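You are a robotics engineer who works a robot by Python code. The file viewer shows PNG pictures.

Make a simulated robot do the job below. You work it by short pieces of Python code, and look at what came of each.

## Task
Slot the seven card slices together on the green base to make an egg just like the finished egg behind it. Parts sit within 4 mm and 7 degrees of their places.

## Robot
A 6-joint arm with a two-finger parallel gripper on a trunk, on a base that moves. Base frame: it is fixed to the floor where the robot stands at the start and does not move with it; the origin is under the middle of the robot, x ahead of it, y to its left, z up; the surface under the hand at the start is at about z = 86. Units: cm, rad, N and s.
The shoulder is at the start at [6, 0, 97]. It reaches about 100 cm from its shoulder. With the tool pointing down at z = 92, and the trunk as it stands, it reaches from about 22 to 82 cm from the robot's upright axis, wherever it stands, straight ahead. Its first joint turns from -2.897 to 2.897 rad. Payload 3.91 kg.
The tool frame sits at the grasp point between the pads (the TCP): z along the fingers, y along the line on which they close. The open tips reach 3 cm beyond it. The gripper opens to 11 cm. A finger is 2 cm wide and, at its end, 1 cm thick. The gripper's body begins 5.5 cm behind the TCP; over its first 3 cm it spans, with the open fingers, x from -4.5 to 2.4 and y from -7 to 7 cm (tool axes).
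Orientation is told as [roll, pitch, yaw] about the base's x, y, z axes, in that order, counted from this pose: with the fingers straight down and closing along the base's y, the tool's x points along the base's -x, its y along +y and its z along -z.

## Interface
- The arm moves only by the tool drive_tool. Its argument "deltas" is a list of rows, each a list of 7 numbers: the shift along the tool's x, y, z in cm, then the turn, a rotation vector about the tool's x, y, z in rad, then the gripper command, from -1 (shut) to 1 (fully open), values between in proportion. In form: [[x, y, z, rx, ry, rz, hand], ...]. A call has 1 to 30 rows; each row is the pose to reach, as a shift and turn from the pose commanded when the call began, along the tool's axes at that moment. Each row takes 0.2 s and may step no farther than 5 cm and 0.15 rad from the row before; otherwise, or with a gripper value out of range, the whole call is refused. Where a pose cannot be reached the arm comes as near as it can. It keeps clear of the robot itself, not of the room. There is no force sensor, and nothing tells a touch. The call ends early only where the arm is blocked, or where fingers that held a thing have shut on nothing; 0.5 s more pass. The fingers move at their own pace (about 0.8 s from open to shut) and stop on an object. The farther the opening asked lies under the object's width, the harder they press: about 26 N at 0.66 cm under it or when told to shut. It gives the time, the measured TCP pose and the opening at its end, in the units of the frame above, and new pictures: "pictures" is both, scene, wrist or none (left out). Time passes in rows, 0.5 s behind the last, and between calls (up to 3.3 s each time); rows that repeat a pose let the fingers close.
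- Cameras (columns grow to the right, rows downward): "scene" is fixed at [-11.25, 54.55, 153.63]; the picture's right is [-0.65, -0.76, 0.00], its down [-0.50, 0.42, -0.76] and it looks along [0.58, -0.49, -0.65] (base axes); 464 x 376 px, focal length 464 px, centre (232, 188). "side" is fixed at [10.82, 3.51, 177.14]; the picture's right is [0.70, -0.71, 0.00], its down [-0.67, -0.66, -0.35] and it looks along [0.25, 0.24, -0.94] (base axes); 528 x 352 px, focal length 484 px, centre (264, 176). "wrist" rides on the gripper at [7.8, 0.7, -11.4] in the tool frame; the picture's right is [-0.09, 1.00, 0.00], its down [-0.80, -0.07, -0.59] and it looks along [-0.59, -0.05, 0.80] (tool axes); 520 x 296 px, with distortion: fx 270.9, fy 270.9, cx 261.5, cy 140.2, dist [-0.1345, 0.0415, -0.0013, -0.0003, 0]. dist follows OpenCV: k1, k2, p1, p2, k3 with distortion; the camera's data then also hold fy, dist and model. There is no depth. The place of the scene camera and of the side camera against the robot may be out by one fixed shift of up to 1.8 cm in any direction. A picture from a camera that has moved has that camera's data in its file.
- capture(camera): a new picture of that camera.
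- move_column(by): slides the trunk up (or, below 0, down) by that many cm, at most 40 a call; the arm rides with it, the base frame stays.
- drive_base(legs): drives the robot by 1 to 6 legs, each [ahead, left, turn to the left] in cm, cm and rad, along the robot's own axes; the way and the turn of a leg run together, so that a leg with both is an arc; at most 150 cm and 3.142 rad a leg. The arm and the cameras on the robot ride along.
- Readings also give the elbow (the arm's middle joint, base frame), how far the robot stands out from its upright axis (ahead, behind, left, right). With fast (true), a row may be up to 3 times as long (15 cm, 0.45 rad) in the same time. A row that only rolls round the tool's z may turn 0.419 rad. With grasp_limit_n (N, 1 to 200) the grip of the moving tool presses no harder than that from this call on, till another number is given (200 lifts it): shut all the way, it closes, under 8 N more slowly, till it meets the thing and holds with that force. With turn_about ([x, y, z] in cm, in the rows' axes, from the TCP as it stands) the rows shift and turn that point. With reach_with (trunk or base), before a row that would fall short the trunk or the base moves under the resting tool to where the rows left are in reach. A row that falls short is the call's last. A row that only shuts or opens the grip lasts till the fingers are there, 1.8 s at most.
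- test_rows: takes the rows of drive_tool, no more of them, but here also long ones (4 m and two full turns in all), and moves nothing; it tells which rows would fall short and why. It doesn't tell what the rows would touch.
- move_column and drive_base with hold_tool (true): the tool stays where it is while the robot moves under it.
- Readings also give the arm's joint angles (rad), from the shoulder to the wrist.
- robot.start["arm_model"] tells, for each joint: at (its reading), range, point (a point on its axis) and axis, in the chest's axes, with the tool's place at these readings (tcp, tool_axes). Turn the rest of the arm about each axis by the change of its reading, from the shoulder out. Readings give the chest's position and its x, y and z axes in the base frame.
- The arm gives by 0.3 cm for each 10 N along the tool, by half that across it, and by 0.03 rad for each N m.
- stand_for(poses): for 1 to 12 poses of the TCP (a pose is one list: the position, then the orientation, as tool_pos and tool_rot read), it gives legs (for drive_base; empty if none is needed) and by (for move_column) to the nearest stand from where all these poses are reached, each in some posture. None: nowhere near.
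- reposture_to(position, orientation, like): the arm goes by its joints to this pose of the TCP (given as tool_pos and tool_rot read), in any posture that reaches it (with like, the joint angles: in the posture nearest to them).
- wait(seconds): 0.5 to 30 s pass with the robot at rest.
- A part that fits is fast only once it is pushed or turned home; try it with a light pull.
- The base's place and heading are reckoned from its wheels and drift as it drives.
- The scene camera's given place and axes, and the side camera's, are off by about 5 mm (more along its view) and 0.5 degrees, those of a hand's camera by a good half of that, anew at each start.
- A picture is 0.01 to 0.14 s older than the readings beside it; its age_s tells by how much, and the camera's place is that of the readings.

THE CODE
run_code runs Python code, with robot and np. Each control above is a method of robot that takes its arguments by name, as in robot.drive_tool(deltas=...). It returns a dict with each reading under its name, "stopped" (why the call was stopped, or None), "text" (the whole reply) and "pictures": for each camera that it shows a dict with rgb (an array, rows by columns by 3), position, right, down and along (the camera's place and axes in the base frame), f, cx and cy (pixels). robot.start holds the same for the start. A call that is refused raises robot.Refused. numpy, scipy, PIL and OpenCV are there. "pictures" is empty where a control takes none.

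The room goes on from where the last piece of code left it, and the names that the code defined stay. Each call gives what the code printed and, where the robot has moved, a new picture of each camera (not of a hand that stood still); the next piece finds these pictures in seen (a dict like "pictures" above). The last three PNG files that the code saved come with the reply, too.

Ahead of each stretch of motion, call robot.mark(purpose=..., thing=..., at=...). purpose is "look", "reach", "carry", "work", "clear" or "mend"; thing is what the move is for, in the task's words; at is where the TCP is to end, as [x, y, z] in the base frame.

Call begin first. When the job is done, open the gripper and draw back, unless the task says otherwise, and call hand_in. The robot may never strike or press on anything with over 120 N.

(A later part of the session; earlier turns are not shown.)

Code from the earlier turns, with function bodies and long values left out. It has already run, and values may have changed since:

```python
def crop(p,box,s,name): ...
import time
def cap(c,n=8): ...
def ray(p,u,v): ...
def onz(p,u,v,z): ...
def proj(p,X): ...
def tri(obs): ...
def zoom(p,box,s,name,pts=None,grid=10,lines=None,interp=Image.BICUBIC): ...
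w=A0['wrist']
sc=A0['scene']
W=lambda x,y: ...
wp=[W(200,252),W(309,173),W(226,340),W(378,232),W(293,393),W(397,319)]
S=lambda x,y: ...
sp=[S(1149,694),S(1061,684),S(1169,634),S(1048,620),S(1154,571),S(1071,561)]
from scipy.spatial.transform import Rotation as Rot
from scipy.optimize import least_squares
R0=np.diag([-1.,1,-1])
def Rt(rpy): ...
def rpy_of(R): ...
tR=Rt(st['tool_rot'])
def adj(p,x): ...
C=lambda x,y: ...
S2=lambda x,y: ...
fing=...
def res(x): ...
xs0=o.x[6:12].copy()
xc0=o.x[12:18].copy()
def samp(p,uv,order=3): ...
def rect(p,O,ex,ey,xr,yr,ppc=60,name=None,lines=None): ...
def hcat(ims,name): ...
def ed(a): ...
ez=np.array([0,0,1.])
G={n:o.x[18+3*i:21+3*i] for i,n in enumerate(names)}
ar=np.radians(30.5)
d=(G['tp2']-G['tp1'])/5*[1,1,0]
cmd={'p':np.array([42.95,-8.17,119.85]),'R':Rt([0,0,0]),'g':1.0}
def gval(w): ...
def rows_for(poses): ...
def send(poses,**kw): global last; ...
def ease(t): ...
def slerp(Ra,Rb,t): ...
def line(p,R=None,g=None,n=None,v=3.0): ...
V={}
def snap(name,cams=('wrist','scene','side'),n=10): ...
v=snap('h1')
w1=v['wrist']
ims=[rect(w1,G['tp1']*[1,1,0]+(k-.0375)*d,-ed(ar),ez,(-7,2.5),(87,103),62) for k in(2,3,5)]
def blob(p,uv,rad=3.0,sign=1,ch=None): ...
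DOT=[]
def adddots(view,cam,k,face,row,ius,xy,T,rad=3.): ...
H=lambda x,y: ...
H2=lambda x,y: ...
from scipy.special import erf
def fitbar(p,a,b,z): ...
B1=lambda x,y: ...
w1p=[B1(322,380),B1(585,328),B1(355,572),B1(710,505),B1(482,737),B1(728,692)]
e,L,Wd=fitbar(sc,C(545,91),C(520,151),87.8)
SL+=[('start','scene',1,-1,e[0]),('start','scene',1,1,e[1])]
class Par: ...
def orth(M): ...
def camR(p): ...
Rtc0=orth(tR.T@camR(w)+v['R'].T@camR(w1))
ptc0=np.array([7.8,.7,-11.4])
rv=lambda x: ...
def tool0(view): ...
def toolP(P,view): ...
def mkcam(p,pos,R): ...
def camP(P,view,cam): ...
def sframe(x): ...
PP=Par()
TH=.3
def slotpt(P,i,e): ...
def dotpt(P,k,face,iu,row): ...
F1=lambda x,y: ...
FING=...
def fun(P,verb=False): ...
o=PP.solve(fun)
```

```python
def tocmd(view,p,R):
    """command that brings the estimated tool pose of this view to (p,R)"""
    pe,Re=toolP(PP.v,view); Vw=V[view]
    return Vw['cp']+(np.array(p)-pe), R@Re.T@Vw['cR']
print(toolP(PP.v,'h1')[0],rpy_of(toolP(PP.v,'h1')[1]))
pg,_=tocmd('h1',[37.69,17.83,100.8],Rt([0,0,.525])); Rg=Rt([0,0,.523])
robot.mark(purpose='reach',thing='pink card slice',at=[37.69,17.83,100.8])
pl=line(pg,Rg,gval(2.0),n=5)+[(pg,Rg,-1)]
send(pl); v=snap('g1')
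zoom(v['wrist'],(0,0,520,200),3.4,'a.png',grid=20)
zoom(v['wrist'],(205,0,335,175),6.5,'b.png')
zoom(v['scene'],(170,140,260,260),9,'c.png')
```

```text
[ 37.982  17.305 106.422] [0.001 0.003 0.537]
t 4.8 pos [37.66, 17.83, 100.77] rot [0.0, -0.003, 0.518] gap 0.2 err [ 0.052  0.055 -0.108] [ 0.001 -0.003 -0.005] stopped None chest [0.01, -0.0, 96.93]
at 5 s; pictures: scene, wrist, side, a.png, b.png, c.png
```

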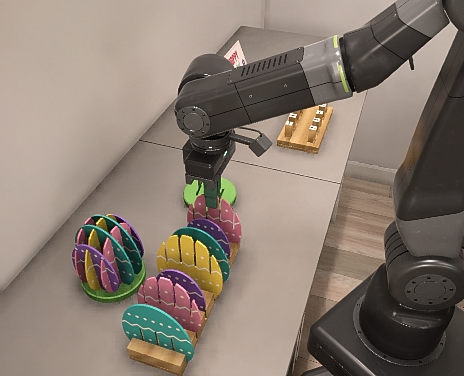

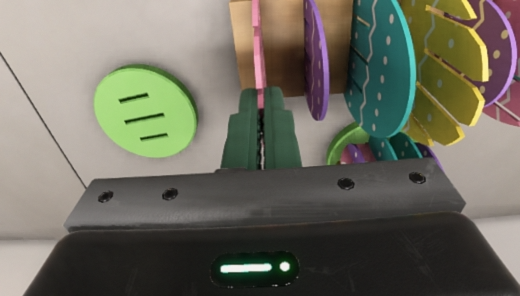

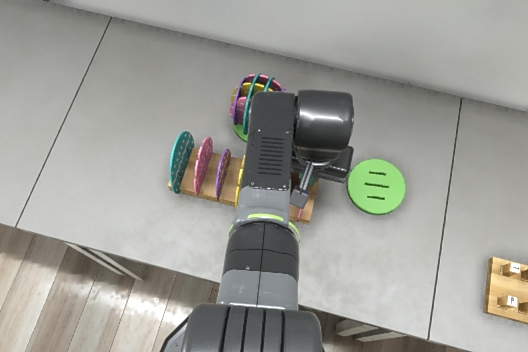

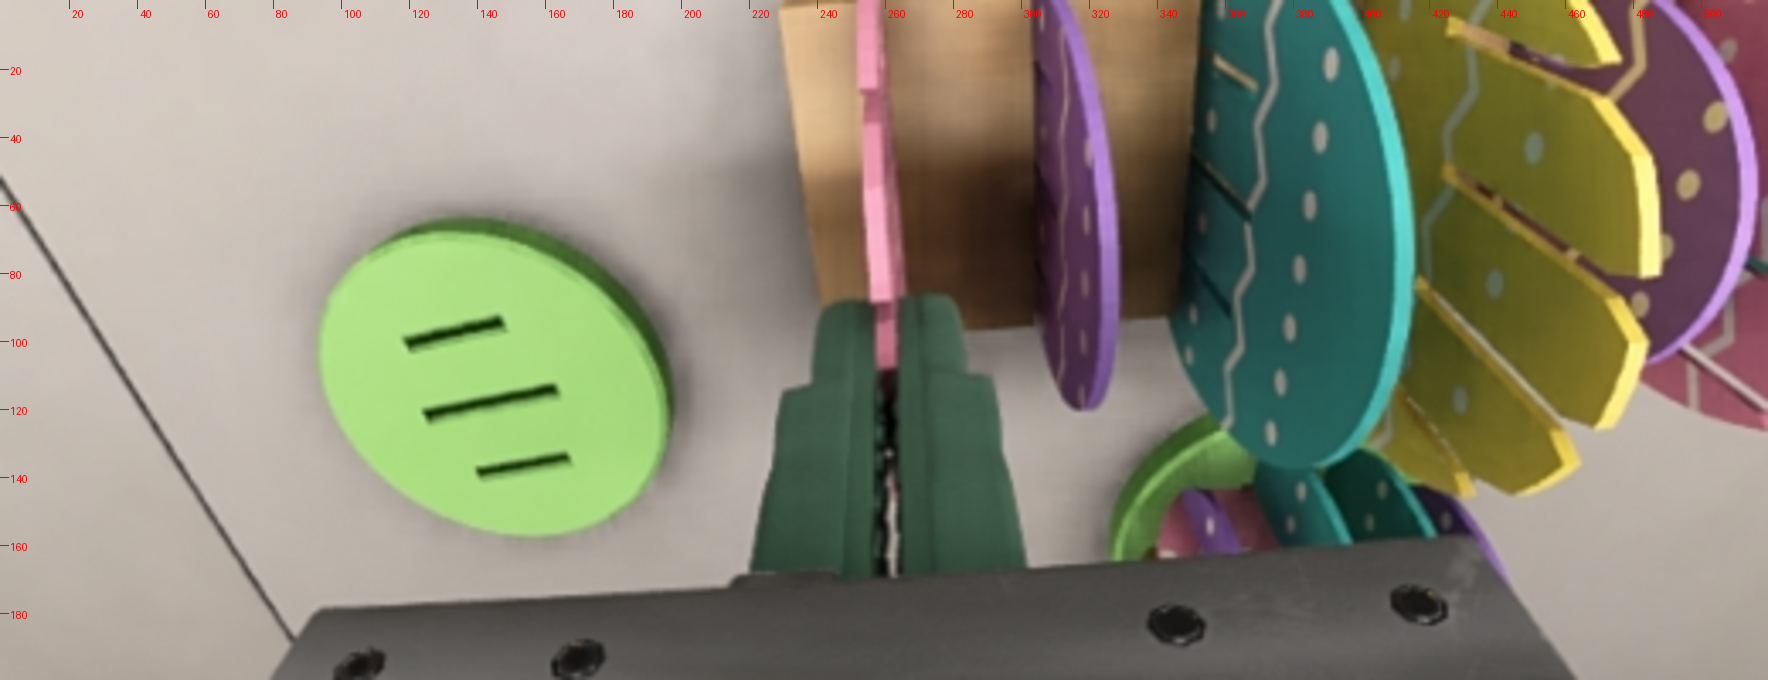

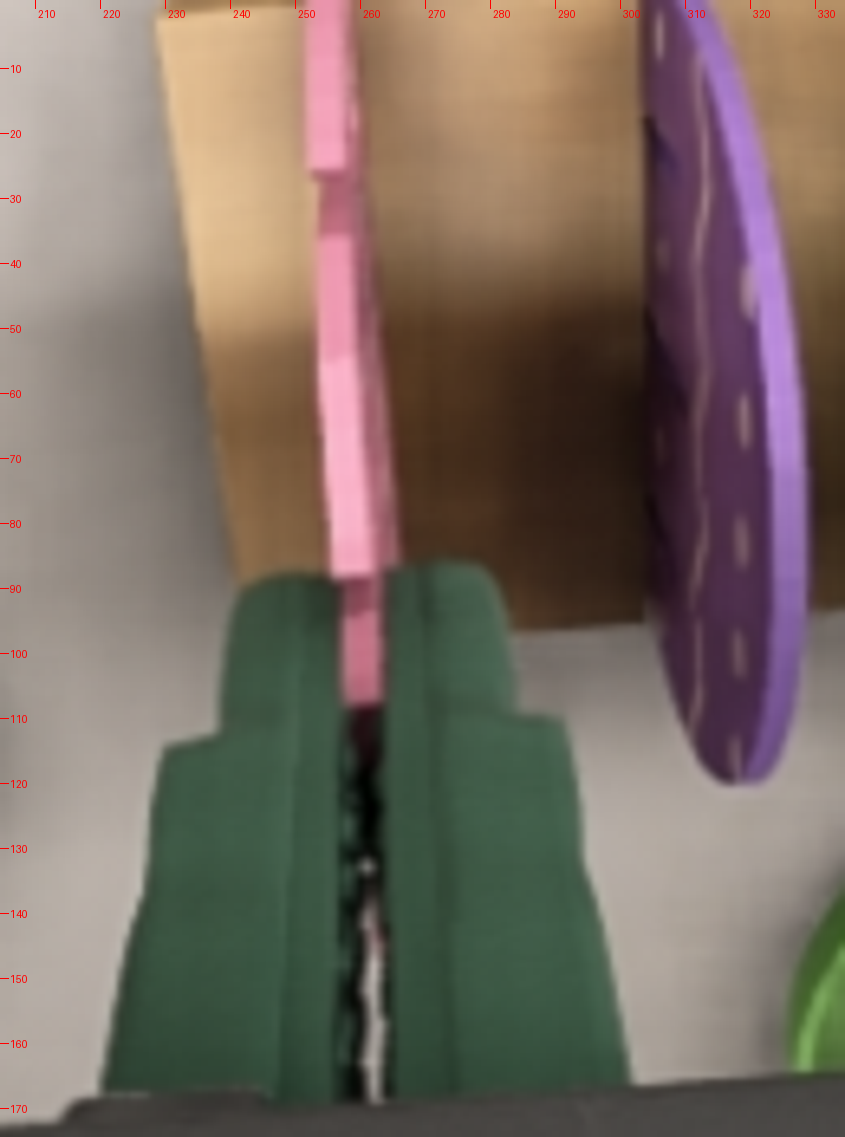

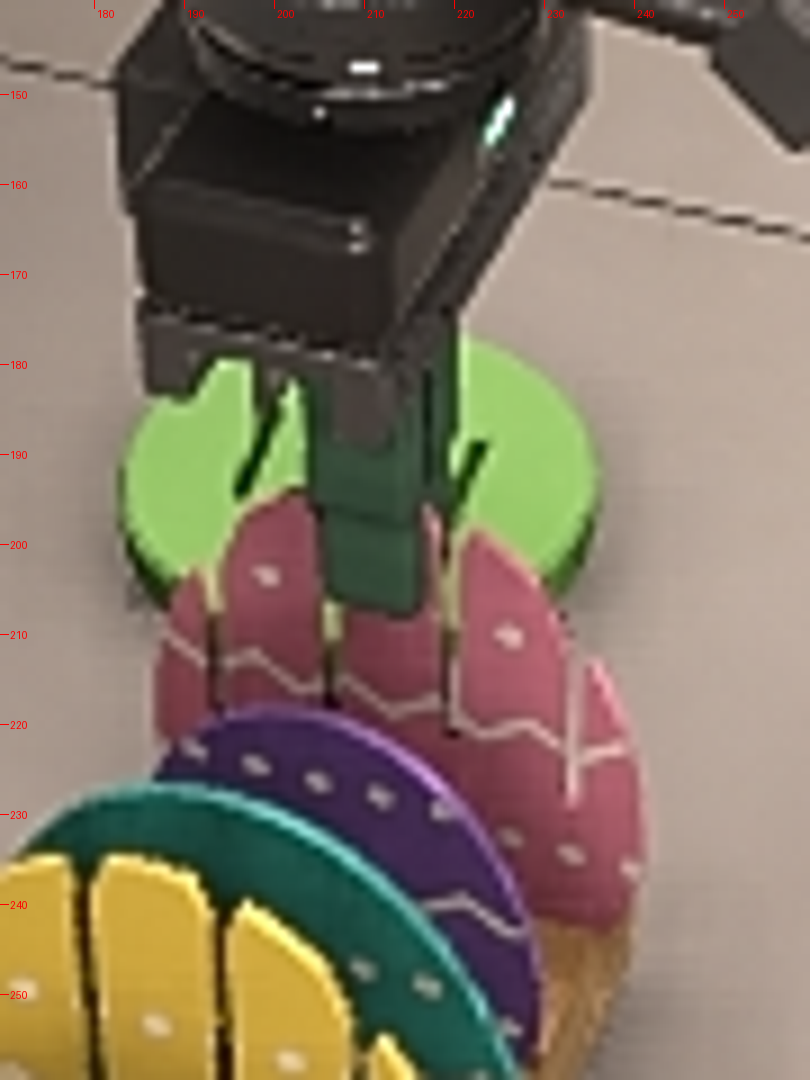

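```python
def addview(vw):
    if 'T'+vw not in PP.v: PP.add('T'+vw,np.zeros(6),[.05]*3+[.0015]*3)
def autodots(view,cam,k,face,row,ius,rad=5,tol=2.5):
    c=camP(PP.v,view,cam)
    for iu in ius:
        u0=proj(c,dotpt(PP.v,k,face,iu,row))+PP.v['pp']; uv=blob(V[view][cam],u0,rad)
        if uv is None or np.linalg.norm(uv-u0)>tol: print('skip',view,cam,k,iu,row,u0,None if uv is None else uv-u0); continue
        DOT.append((view,cam,k,face,iu,row,uv))
def autoslots(view,cam,ii=(-1,0,1)):
    c=camP(PP.v,view,cam)
    for i in ii:
        e,L,Wd=fitbar(c,proj(c,slotpt(PP.v,i,-1)),proj(c,slotpt(PP.v,i,1)),PP.v['base'][2]); print(i,round(L,3),round(Wd,3))
        SL.extend([(view,cam,i,-1,e[0]),(view,cam,i,1,e[1])])
addview('g1'); autoslots('g1','wrist')
adddots('g1','wrist',2,-1,1,range(-3,4),[(1331,63),(1320,137),(1310,206),(1299,269),(1290,328),(1280,382),(1271,433)],H,7)
adddots('g1','wrist',2,-1,0,[-1,3,4],[(1211,121),(1193,315),(1190,356)],H,5)
adddots('g1','wrist',3,-1,1,[-2,0,2],[(1534,148),(1494,284),(1460,400)],H,7)
adddots('g1','wrist',4,-1,1,[-1],[(1688,184)],H,6)
o=PP.solve(fun); print(o.cost); fun(PP.v,True)
for k in ['he','scene','Tstart','Th1','Tg1','base','slot','dot','rack','pp']: print(k,PP.v[k],PP.sd[k])
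for vw in V:
    p,R=toolP(PP.v,vw); print(vw,'read',V[vw]['p']-p,'cam',V[vw]['pc']-p,'cmd',V[vw]['cp']-p)
def srect(view,cam,k,face,xr=(-6.5,6.5),yr=(-11,5),ppc=55,lines=None):
    O,R=sframe(PP.v['S%s'%k]); c=camP(PP.v,view,cam); c['cx']+=PP.v['pp'][0]; c['cy']+=PP.v['pp'][1]
    return rect(c,O+R[:,1]*face*TH/2,R[:,0],R[:,2],xr,yr,ppc,lines=lines)
hcat([srect('g1','wrist',2,-1,ppc=65),srect('g1','wrist',3,-1,ppc=65)],'a.png')
hcat([srect('start','scene',6,1,ppc=45),srect('start','scene',3,1,ppc=45),srect('start','scene',5,1,ppc=45)],'b.png')
hcat([srect('h1','wrist',5,-1,ppc=65),srect('start','scene',4,1,ppc=65)],'c.png')
```

```text
-1 3.467 0.187
0 4.871 0.324
1 3.48 0.033
skip g1 wrist 3 2 1 [0.277 0.785]
40.70485344732974
g1 wrist 2 3 0 [ 0.041 -0.435]
start scene [-1, 6.4, 3] [ 0.105 -0.606]
start scene [1, 6.4, 3] [ 0.237 -0.169]
start scene [1, 5.5, 3] [ 0.476 -0.138]
start scene [-1, -5.5, 3] [-0.104 -0.358]
start scene [1, -5.5, 3] [-0.319  0.102]
start wrist [1, -5.5, 3] [ 0.489 -0.848]
start wrist [-1, -5.5, 3] [1.192 0.347]
start wrist [1, 5.5, 3] [-0.368 -0.399]
start wrist [-1, 5.5, 3] [-0.744  0.572]
he [ 0.075 -0.06  -0.156 -0.001 -0.    -0.002] [0.052 0.052 0.071 0.002 0.002 0.002]
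scene [ 0.069  0.562  0.556  0.001 -0.003 -0.007] [0.235 0.257 0.197 0.002 0.002 0.002]
Tstart [ 0.006  0.026 -0.033  0.    -0.    -0.   ] [0.046 0.046 0.046 0.001 0.001 0.001]
Th1 [-0.032 -0.014 -0.009 -0.001  0.     0.   ] [0.035 0.035 0.036 0.001 0.001 0.001]
Tg1 [ 0.025 -0.016  0.043  0.001 -0.     0.   ] [0.035 0.036 0.037 0.001 0.001 0.001]
base [50.004  9.257 87.471  2.204] [0.108 0.064 0.144 0.003]
slot [2.595 1.732 2.436] [0.013 0.01  0.014]
dot [1.306 5.773] [0.006 0.027]
rack [37.694 17.855  0.526  4.016] [0.089 0.077 0.003 0.02 ]
pp [-0.108 -0.143] [0.443 0.439]
start read [-0.049  0.015  0.043] cam [ 0.036 -0.067  0.022] cmd [-0.019 -0.015  0.033]
h1 read [ 0.079  0.    -0.015] cam [-0.015  0.027  0.033] cmd [-0.061 -0.08   0.115]
g1 read [-0.    -0.06  -0.042] cam [-0.05   0.093 -0.043] cmd [-0.052 -0.115  0.066]
at 5 s; pictures: a.png, b.png, c.png
```

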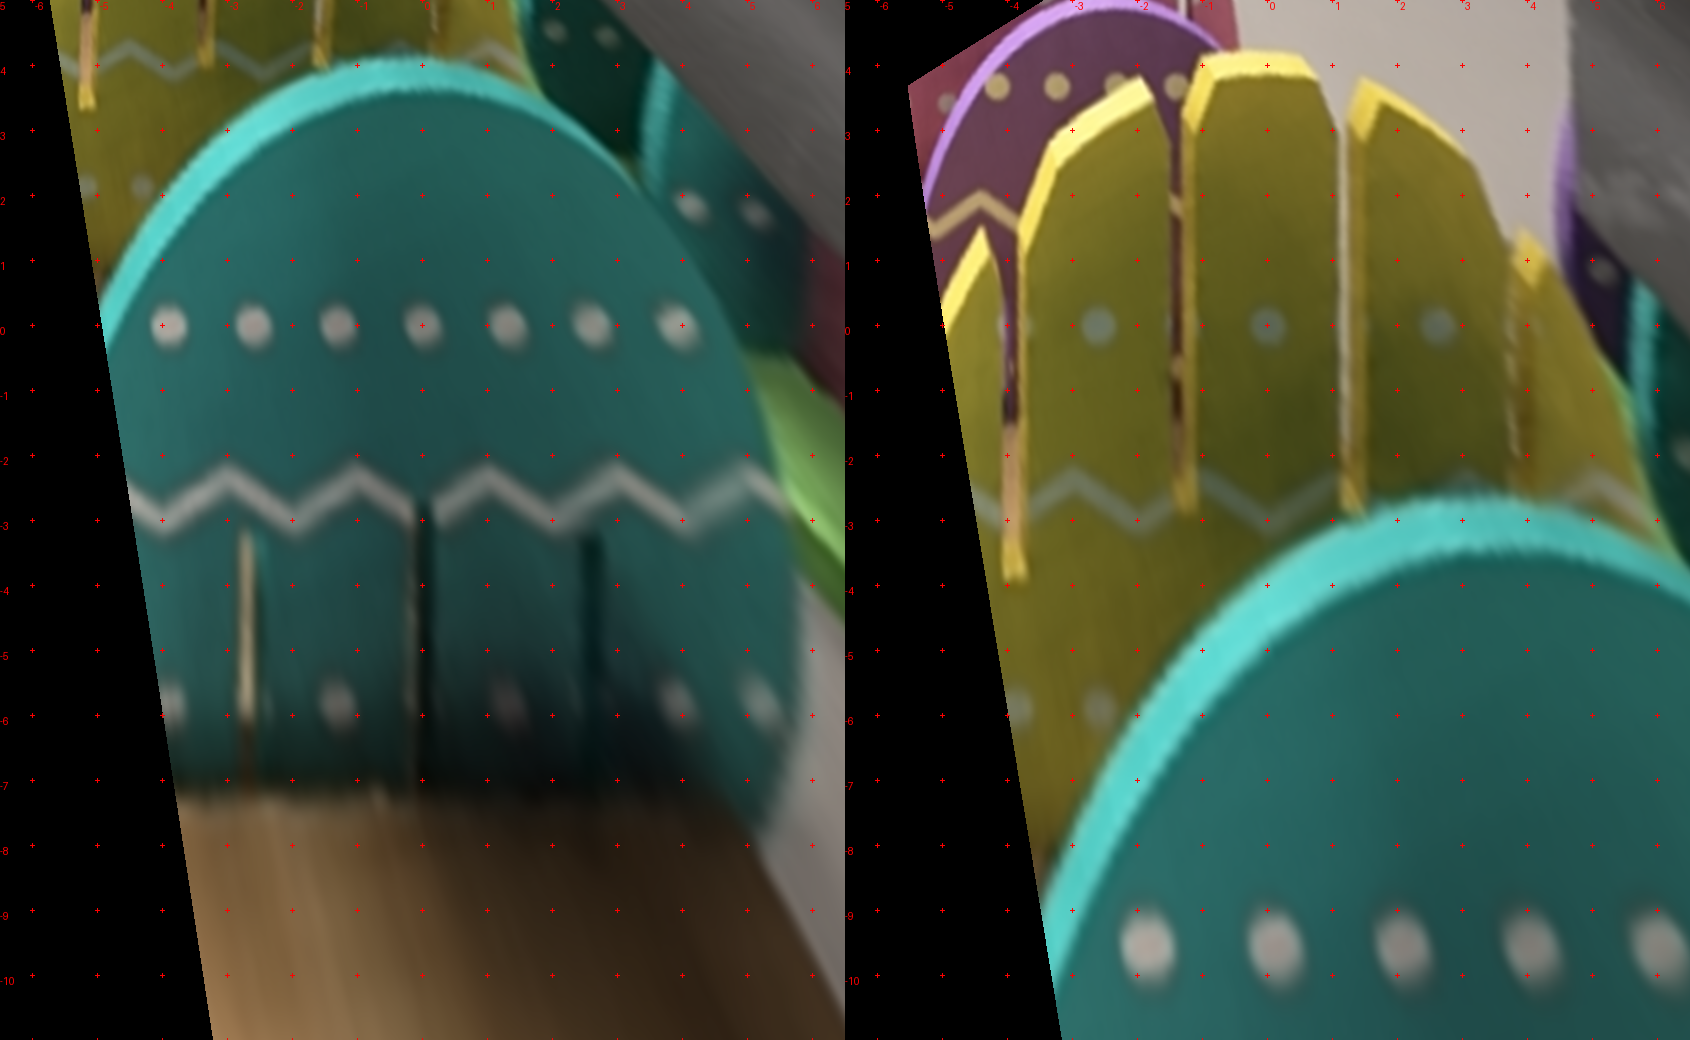

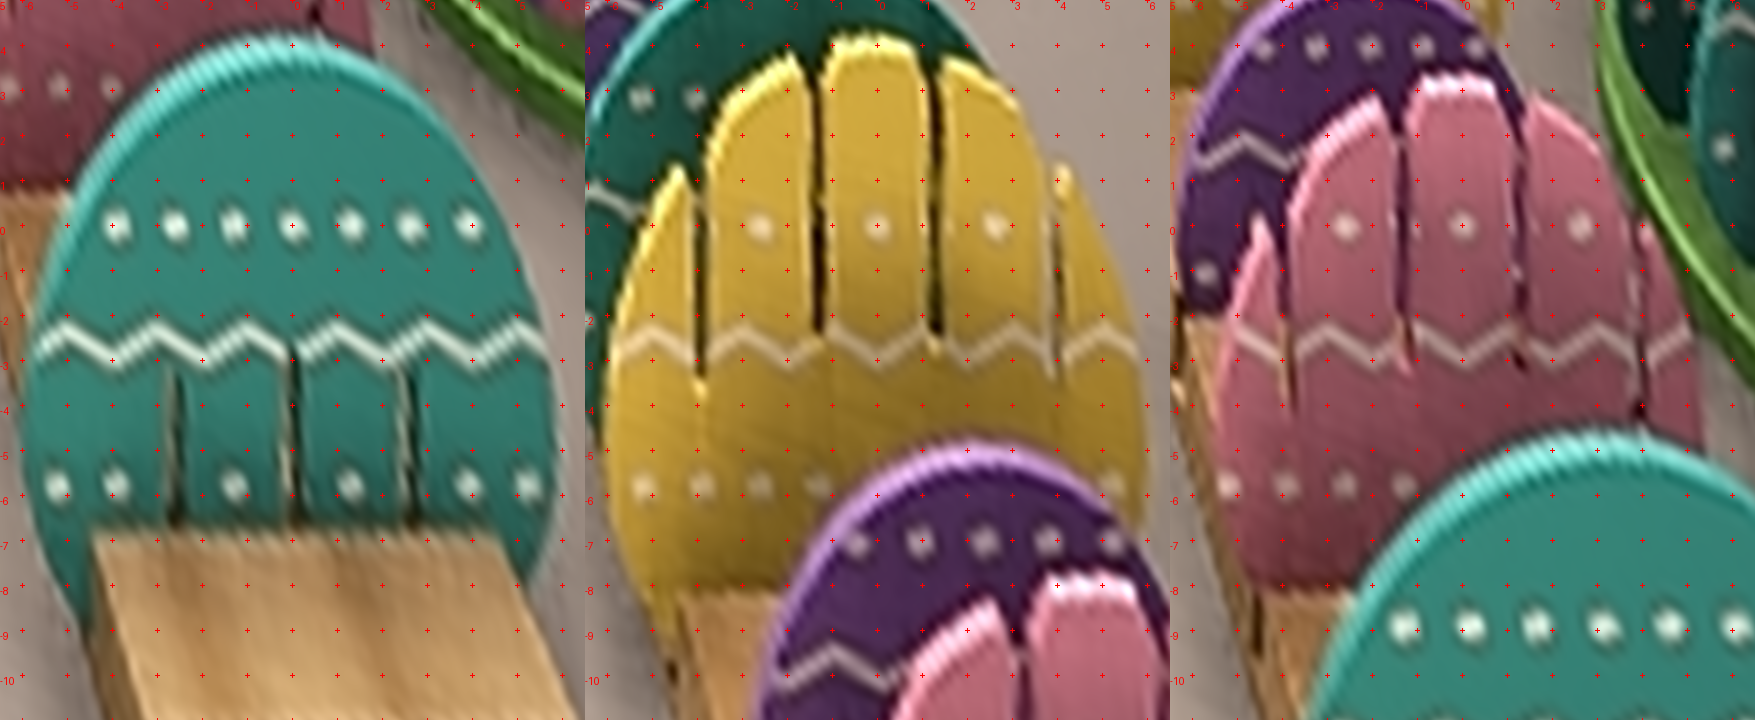

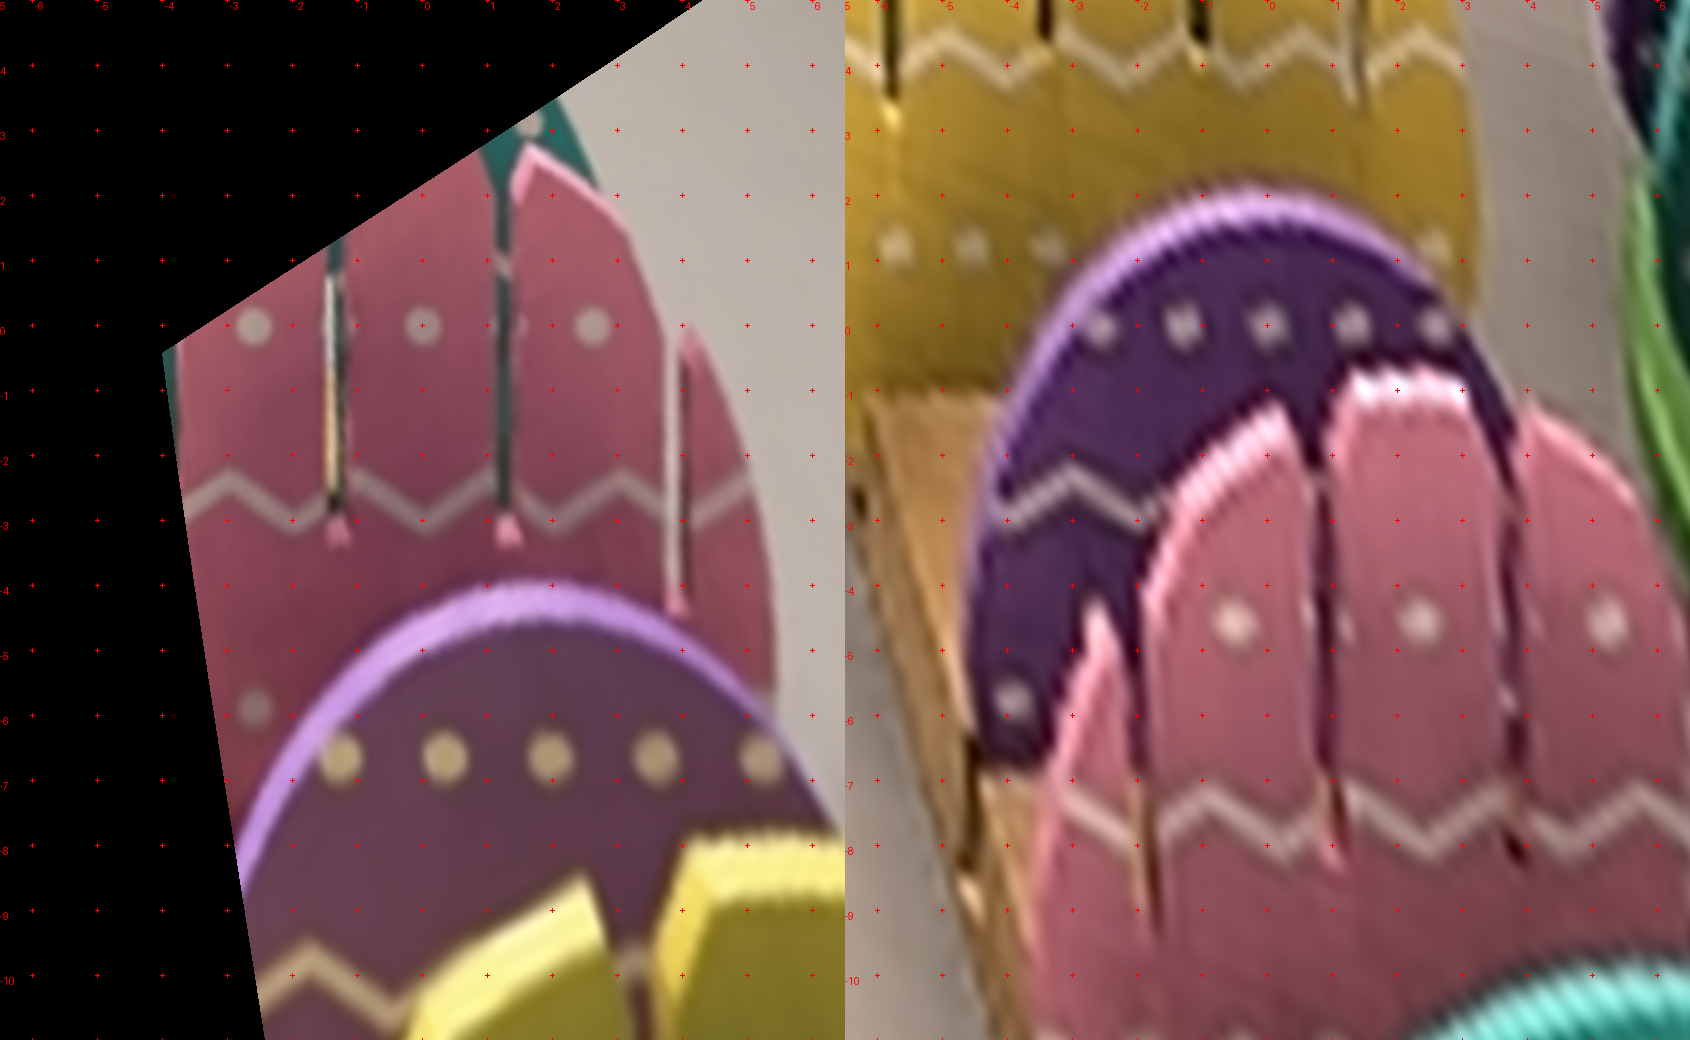

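```python
def arc(pe,Re,ztop,g=None,r0=2.0,r1=2.0,vmax=4.2,wmax=.14,acc=1.5,rot=(0,1),gr=(0,1),via=None):
    """up, over and down on one rounded path; turn and fingers change on the level part"""
    p0=cmd['p']; pe=np.array(pe,float); g=cmd['g'] if g is None else g
    K=[p0,np.array([*p0[:2],ztop])]+([np.array([*via,ztop])] if via is not None else [])+[np.array([*pe[:2],ztop]),pe]
    K=[K[0]]+[b for a,b in zip(K,K[1:]) if np.linalg.norm(b-a)>1e-3]
    Pn=[K[0]]
    for i in range(1,len(K)-1):
        a,b,c=K[i-1:i+2]; la,lc=np.linalg.norm(a-b),np.linalg.norm(c-b)
        va=abs(a[2]-b[2])>1e-3; vc=abs(c[2]-b[2])>1e-3
        ra=min(r0,la) if va else min(la/2,6); rc=min(r1,lc) if vc else min(lc/2,6)
        A=b+(a-b)/la*ra; Cc=b+(c-b)/lc*rc
        Pn+=list(np.linspace(Pn[-1],A,40)[1:])+[(1-t)**2*A+2*t*(1-t)*b+t*t*Cc for t in np.linspace(0,1,60)[1:]]
    Pn+=list(np.linspace(Pn[-1],K[-1],40)[1:]); Pn=np.array(Pn)
    keep=np.r_[True,np.linalg.norm(np.diff(Pn,axis=0),axis=1)>1e-7]; Pn=Pn[keep]
    hh=np.r_[0,np.cumsum(np.linalg.norm(np.diff(Pn[:,:2],axis=0),axis=1))]; hh/=hh[-1]
    tt=np.clip((hh-rot[0])/(rot[1]-rot[0]),0,1); fr=tt if rot==(0,1) else .5*tt+.5*ease(tt)
    ang=np.linalg.norm(Rot.from_matrix(cmd['R'].T@Re).as_rotvec())
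    ds=np.maximum(np.linalg.norm(np.diff(Pn,axis=0),axis=1),np.diff(fr)*ang*vmax/wmax); s_=np.r_[0,np.cumsum(ds)]
    sm=(s_[1:]+s_[:-1])/2; vel=np.minimum(vmax,np.sqrt(2*acc*np.minimum(sm,(s_[-1]-sm)*.7)))
    T=np.r_[0,np.cumsum(ds/vel)]; n=int(np.ceil(T[-1])); out=[]
    for t in np.arange(1,n+1)/n*T[-1]:
        h_=np.interp(t,T,hh)
        out.append((np.array([np.interp(t,T,Pn[:,k]) for k in range(3)]),slerp(cmd['R'],Re,np.interp(t,T,fr)),cmd['g']+(g-cmd['g'])*np.clip((h_-gr[0])/(gr[1]-gr[0]),0,1)))
    return out
def show(pl):
    for p,R,g in pl: print(p,round(rpy_of(R)[2],3),round((g+1)*5.5,2))
yawL=PP.v['base'][3]-np.pi
tgt=slotpt(PP.v,1,0); print(tgt,yawL)
pe=np.array([tgt[0]-.05,tgt[1]-.08,102.7])
pl=arc(pe,Rt([0,0,yawL]),106.0,r0=2,r1=2.5); show(pl)
k=[i for i,q in enumerate(pl) if rpy_of(q[1])[2]<0.1][0]
robot.mark(purpose='carry',thing='pink card slice',at=[float(tgt[0]),float(tgt[1]),100.5])
rest=pl[k+1:]
send(pl[:k+1]); v=snap('c1')
zoom(v['wrist'],(0,0,520,200),3.4,'a.png',grid=20)
zoom(v['scene'],(160,120,260,230),9,'c.png')
```

```text
[52.095 10.793 87.471] -0.9372955721896545
[ 37.608  17.775 101.756] 0.523 0.0
[ 37.611  17.774 104.074] 0.523 0.0
[ 38.785  17.2   105.432] 0.404 0.0
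[ 40.145  16.534 105.803] 0.266 0.0
[ 41.505  15.869 105.955] 0.129 0.0
[ 42.865  15.203 106.   ] -0.009 0.0
[ 44.226  14.538 106.   ] -0.146 0.0
[ 45.586  13.873 106.   ] -0.284 0.0
[ 46.946  13.207 105.998] -0.421 0.0
[ 48.306  12.542 105.93 ] -0.559 0.0
[ 49.666  11.876 105.718] -0.697 0.0
[ 50.857  11.294 105.297] -0.817 0.0
[ 51.713  10.876 104.587] -0.904 0.0
[ 52.045  10.713 103.271] -0.937 0.0
[ 52.045  10.713 102.7  ] -0.937 0.0
t 6.8 pos [42.86, 15.1, 105.96] rot [-0.004, 0.001, -0.01] gap 0.2 err [-0.005 -0.103 -0.04 ] [-0.004  0.001 -0.001] stopped None chest [0.02, -0.0, 96.93]
at 7 s; pictures: scene, wrist, side, a.png, c.png
```

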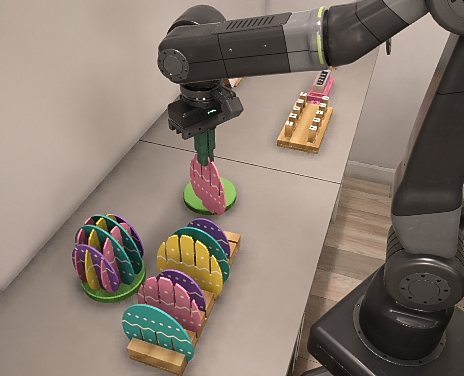

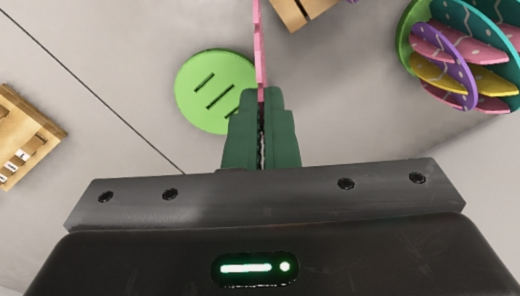

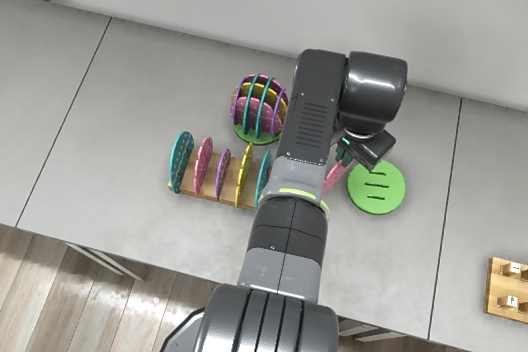

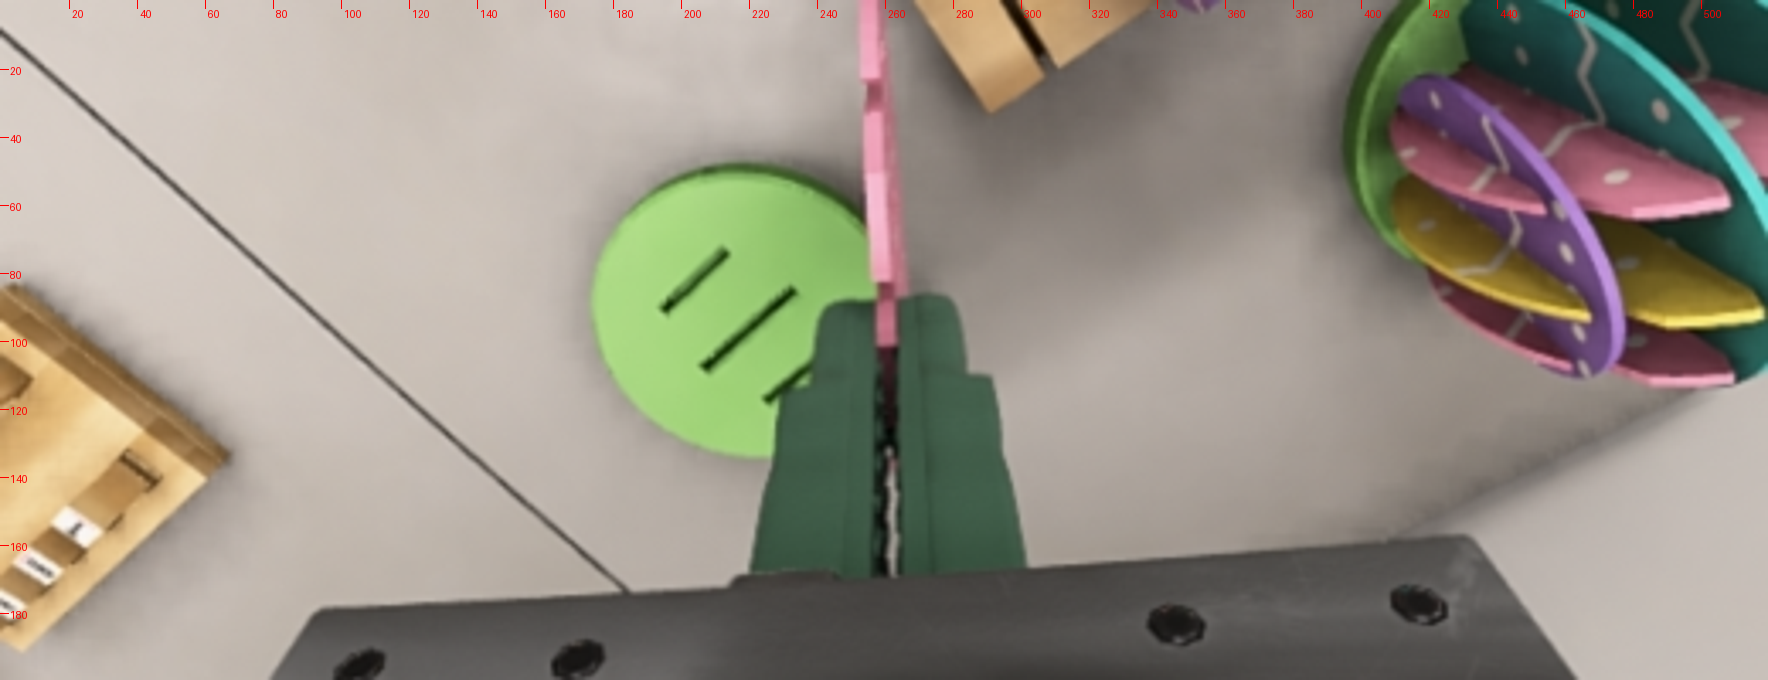

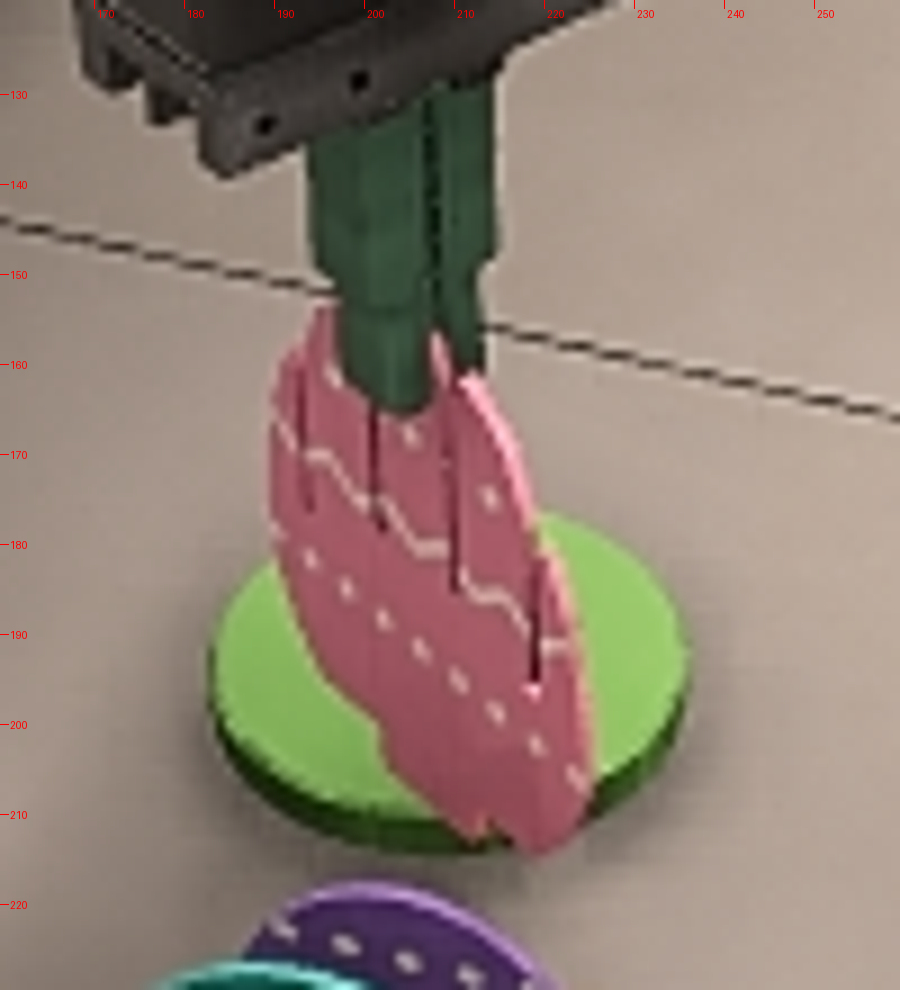

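```python
def diffim(a,b,cam,box,s):
    return zoom(np.clip(128+2*(V[a][cam]['f32']-V[b][cam]['f32']),0,255).astype(np.uint8),box,s,None)
hcat([diffim('c1','start','scene',(60,165,260,376),4),diffim('c1','start','side',(155,60,420,235),3.5)],'a.png')
wn=cap('wrist',6)
hcat([zoom(q,(235,0,285,130),8,None) for q in(V['g1']['wrist'],V['c1']['wrist'],wn)],'b.png')
addview('c1'); autoslots('c1','wrist',(-1,0))
# held slice: pose in the 'upright tool' frame (x=u=-tool x, y, z up)
def sframeP(P,k,view):
    if isinstance(k,str) and k[0]=='H':
        p,R=toolP(P,view); O,Rs=sframe(P['S'+k]); return p+R@R0@O,R@R0@Rs
    return sframe(P['S%s'%k])
def dotpt(P,k,face,iu,row,view=None):
    O,R=sframeP(P,k,view); return O+R@[iu*P['dot'][0],face*TH/2,(row-1)*P['dot'][1]]
EDGE=[] # view,cam,fn(P,view)->3D points, uv, normals, sd
def fun(P,verb=False,views=None):
    cc={}; r=[]; ff={}
    def gc(view,cam):
        if (view,cam) not in cc: cc[view,cam]=camP(P,view,cam)
        return cc[view,cam]
    grp={}
    for view,cam,k,face,iu,row,uv in DOT:
        if views is None or view in views: grp.setdefault((view,cam,k),[]).append([iu*P['dot'][0],face*TH/2,(row-1)*P['dot'][1],*uv])
    for (view,cam,k),a in grp.items():
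        a=np.array(a); O,R=sframeP(P,k,view); e=proj(gc(view,cam),O+a[:,:3]@R.T)+P['pp']-a[:,3:]; r.append(e.ravel()/.15)
        if verb and np.abs(e).max()>.3: print(view,cam,k,'dots',e.round(2).tolist())
    for view,cam,i,e_,uv in SL:
        if views is not None and view not in views: continue
        e=proj(gc(view,cam),slotpt(P,i,e_))+P['pp']-uv; r.append(e/.25)
        if verb and np.abs(e).max()>.35: print(view,cam,'slot',i,e_,e)
    for view,cam,t,uv,sd in FING:
        if views is not None and view not in views: continue
        p,R=toolP(P,view); e=proj(gc(view,cam),p+R@t)+P['pp']-uv; r.append(e/sd)
    for E in EDGE:
        if views is not None and E['view'] not in views: continue
        e=((proj(gc(E['view'],E['cam']),E['fn'](P))+P['pp']-E['uv'])*E['n']).sum(1); r.append(e/E['sd'])
        if verb: print(E['view'],E['cam'],E['name'],len(e),'mean %.2f rms %.2f'%(e.mean(),np.sqrt((e**2).mean())))
    if views is None:
        rk=P['rack']
        for k in range(7):
            O,R=sframe(P['S%d'%k]); b=O+R[:,2]*(87.7-O[2])
            r.append([(P['S%d'%k][3]-rk[2])/.004,((b-[rk[0],rk[1],0])@ed(rk[2]+np.pi/2)-k*rk[3])/.03,(b-[rk[0],rk[1],0])@ed(rk[2])/.15])
        for a,b in((0,5),(0,3),(1,4),(2,6)): r.append([(P['S%d'%a][2]-P['S%d'%b][2])/.02])
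        r.append([(P['dot'][0]-1.3)/.002,(P['slot'][0]-2.6)/.004,(rk[3]-4)/.01])
    return np.concatenate(r)
def srect(view,cam,k,face,xr=(-6.5,6.5),yr=(-11.5,5),ppc=55,lines=None):
    O,R=sframeP(PP.v,k,view); c=camP(PP.v,view,cam); c['cx']+=PP.v['pp'][0]; c['cy']+=PP.v['pp'][1]
    return rect(c,O+R[:,1]*face*TH/2,R[:,0],R[:,2],xr,yr,ppc,lines=lines)
def autodots(view,cam,k,face,row,ius,rad=5,tol=2.5):
    c=camP(PP.v,view,cam)
    for iu in ius:
        u0=proj(c,dotpt(PP.v,k,face,iu,row,view))+PP.v['pp']; uv=blob(V[view][cam],u0,rad)
        if uv is None or np.linalg.norm(uv-u0)>tol: print('skip',view,cam,k,iu,row,u0,None if uv is None else uv-u0); continue
        DOT.append((view,cam,k,face,iu,row,uv))
PP.add('SH0',[0,0,-4.3,0,0,0],[.5,.03,1,.01,.01,.1])
Cc=lambda x,y:(160+x/9-.5,120+y/9-.5)
adddots('c1','scene','H0',1,1,[0,-2],[(411,435),(490,497)],Cc,2.5)
adddots('c1','scene','H0',1,0,range(3,-4,-1),[(311,561),(346,590),(383,620),(420,650),(458,681),(497,712),(537,744)],Cc,2.5)
t0=time.time(); o=PP.solve(fun); print(o.cost,time.time()-t0); fun(PP.v,True)
def rep(ks):
    for k in ks: print(k,PP.v[k].round(4).tolist(),'+-',PP.sd[k])
rep(['he','scene','Tc1','base','slot','dot','rack','pp','SH0'])
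srect('c1','scene','H0',1,ppc=65).save('c.png')
```

```text
-1 3.492 0.341
0 4.922 0.266
40.72994044271234 1.4540433883666992
g1 wrist 2 dots [[0.04, -0.11], [-0.07, -0.01], [-0.05, 0.2], [-0.01, 0.0], [-0.07, -0.0], [-0.01, -0.01], [-0.01, 0.03], [-0.0, 0.22], [0.04, -0.45], [0.04, 0.18]]
he [0.0837, -0.051, -0.1916, -0.001, 0.0002, -0.0012] +- [0.051 0.052 0.064 0.002 0.002 0.002]
scene [0.2276, 0.3891, 0.4277, 0.0005, -0.0027, -0.007] +- [0.156 0.177 0.157 0.002 0.002 0.002]
Tc1 [0.0156, 0.0181, -0.0034, 0.0004, -0.0002, 0.0002] +- [0.039 0.037 0.047 0.001 0.001 0.001]
base [49.9593, 9.219, 87.5344, 2.2037] +- [0.07  0.058 0.092 0.003]
slot [2.5987, 1.732, 2.4392] +- [0.004 0.01  0.013]
dot [1.3009, 5.7618] +- [0.002 0.018]
rack [37.6517, 17.8099, 0.5256, 4.0001] +- [0.076 0.064 0.003 0.008]
pp [-0.1107, -0.0828] +- [0.441 0.435]
SH0 [-0.014, 0.0044, -4.4594, 0.0024, 0.0048, -0.003] +- [0.086 0.03  0.103 0.005 0.005 0.004]
at 7 s; pictures: a.png, b.png, c.png
```

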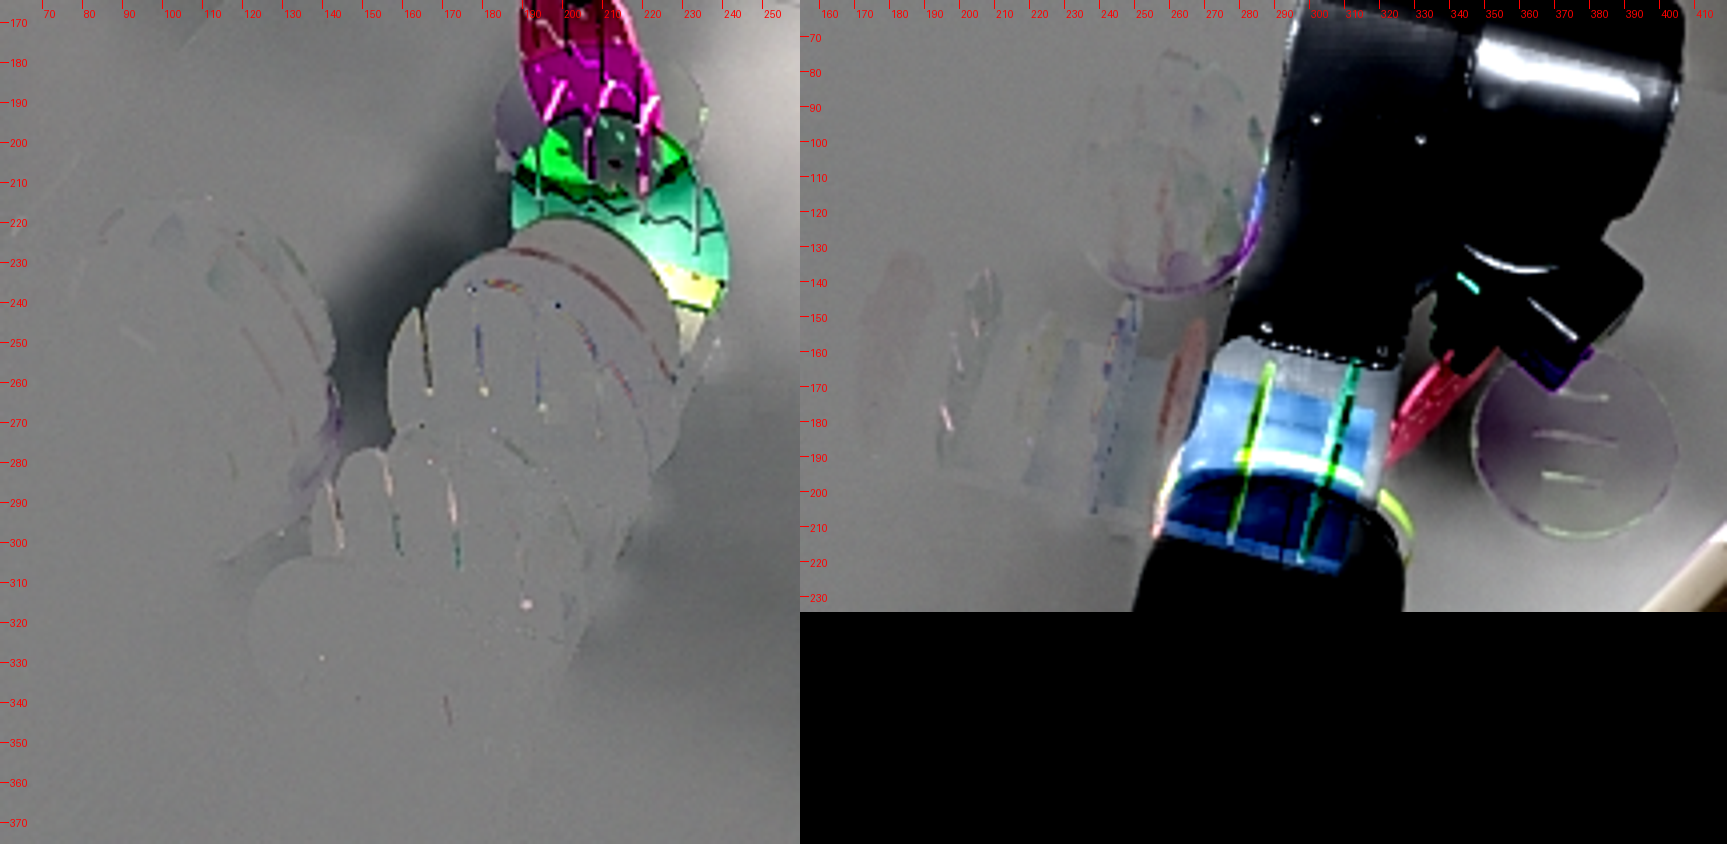

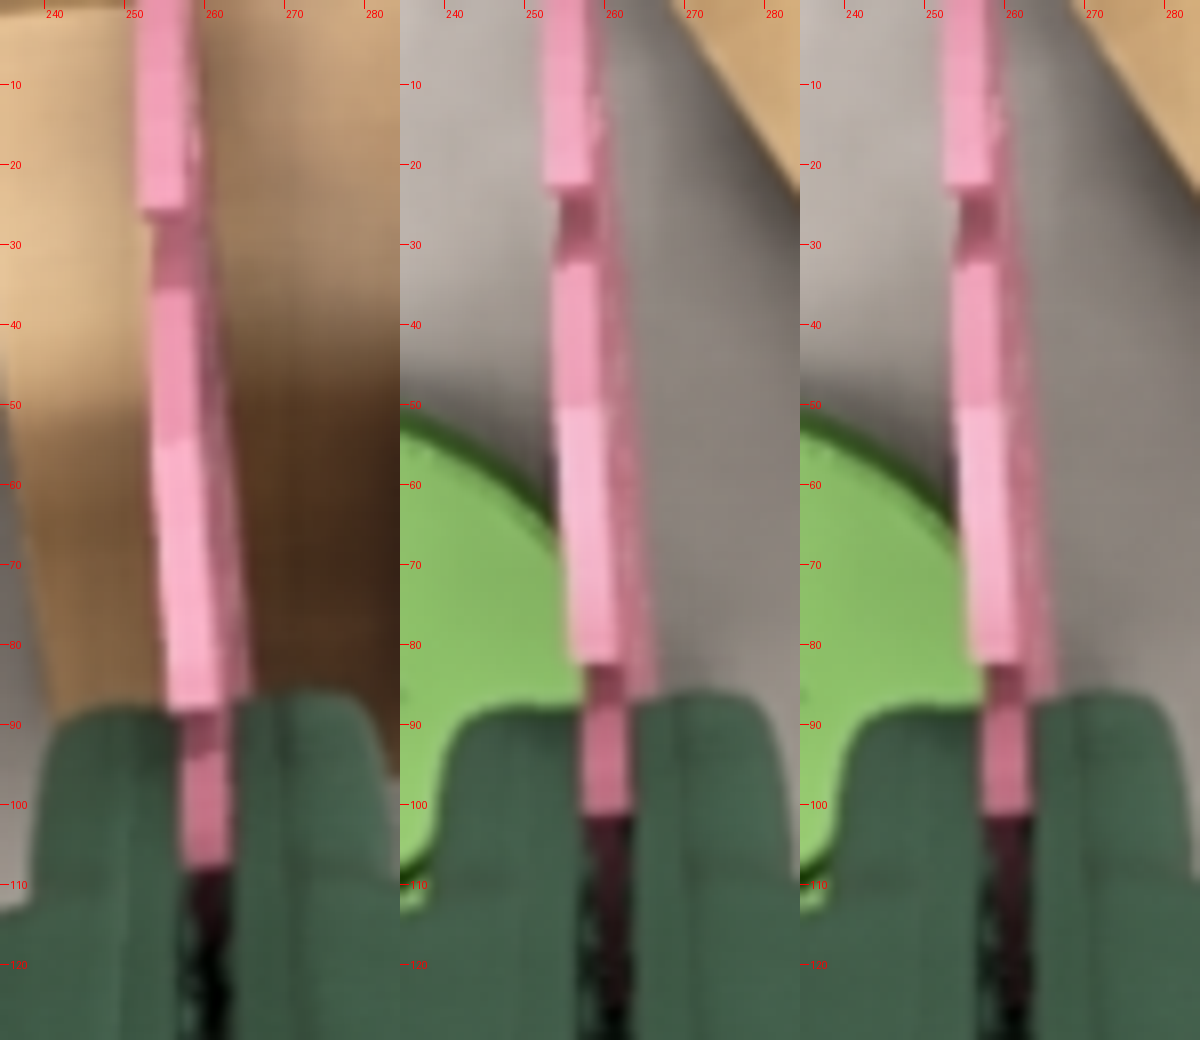

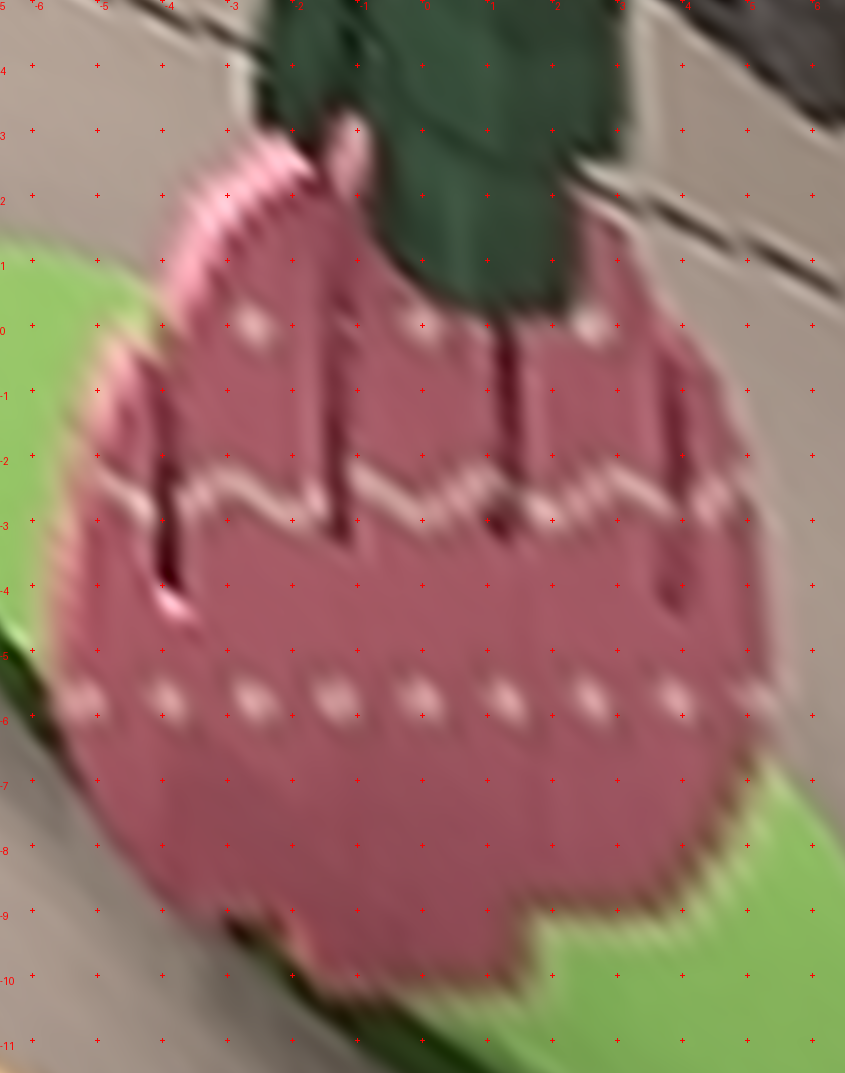

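```python
for vw in V:
    p,R=toolP(PP.v,vw); print(vw,'read',V[vw]['p']-p,'cam',V[vw]['pc']-p,'cmd',V[vw]['cp']-p)
tgt=slotpt(PP.v,1,0)
dl=np.array([tgt[0]-.03,tgt[1]-0.0,103.05])-rest[-1][0]
pl=[(p+dl*(i+1)/len(rest),R,g) for i,(p,R,g) in enumerate(rest)]
send(pl); v=snap('p1')
zoom(v['wrist'],(190,0,335,125),9,'a.png',grid=10)
zoom(v['scene'],(160,115,260,225),9,'c.png')
```

```text
start read [-0.045  0.014  0.05 ] cam [ 0.04  -0.069  0.03 ] cmd [-0.015 -0.016  0.04 ]
h1 read [ 0.086  0.007 -0.013] cam [-0.008  0.033  0.035] cmd [-0.054 -0.073  0.117]
g1 read [ 0.004 -0.048 -0.054] cam [-0.045  0.106 -0.055] cmd [-0.047 -0.102  0.055]
c1 read [-0.006 -0.104 -0.005] cam [-0.026  0.067  0.012] cmd [-0.    -0.     0.034]
t 9.0 pos [52.04, 10.85, 103.09] rot [-0.004, -0.006, -0.937] gap 0.2 err [0.015 0.094 0.04 ] [-0.007 -0.     0.   ] stopped None chest [-0.04, 0.0, 97.06]
at 9 s; pictures: scene, wrist, side, a.png, c.png
```

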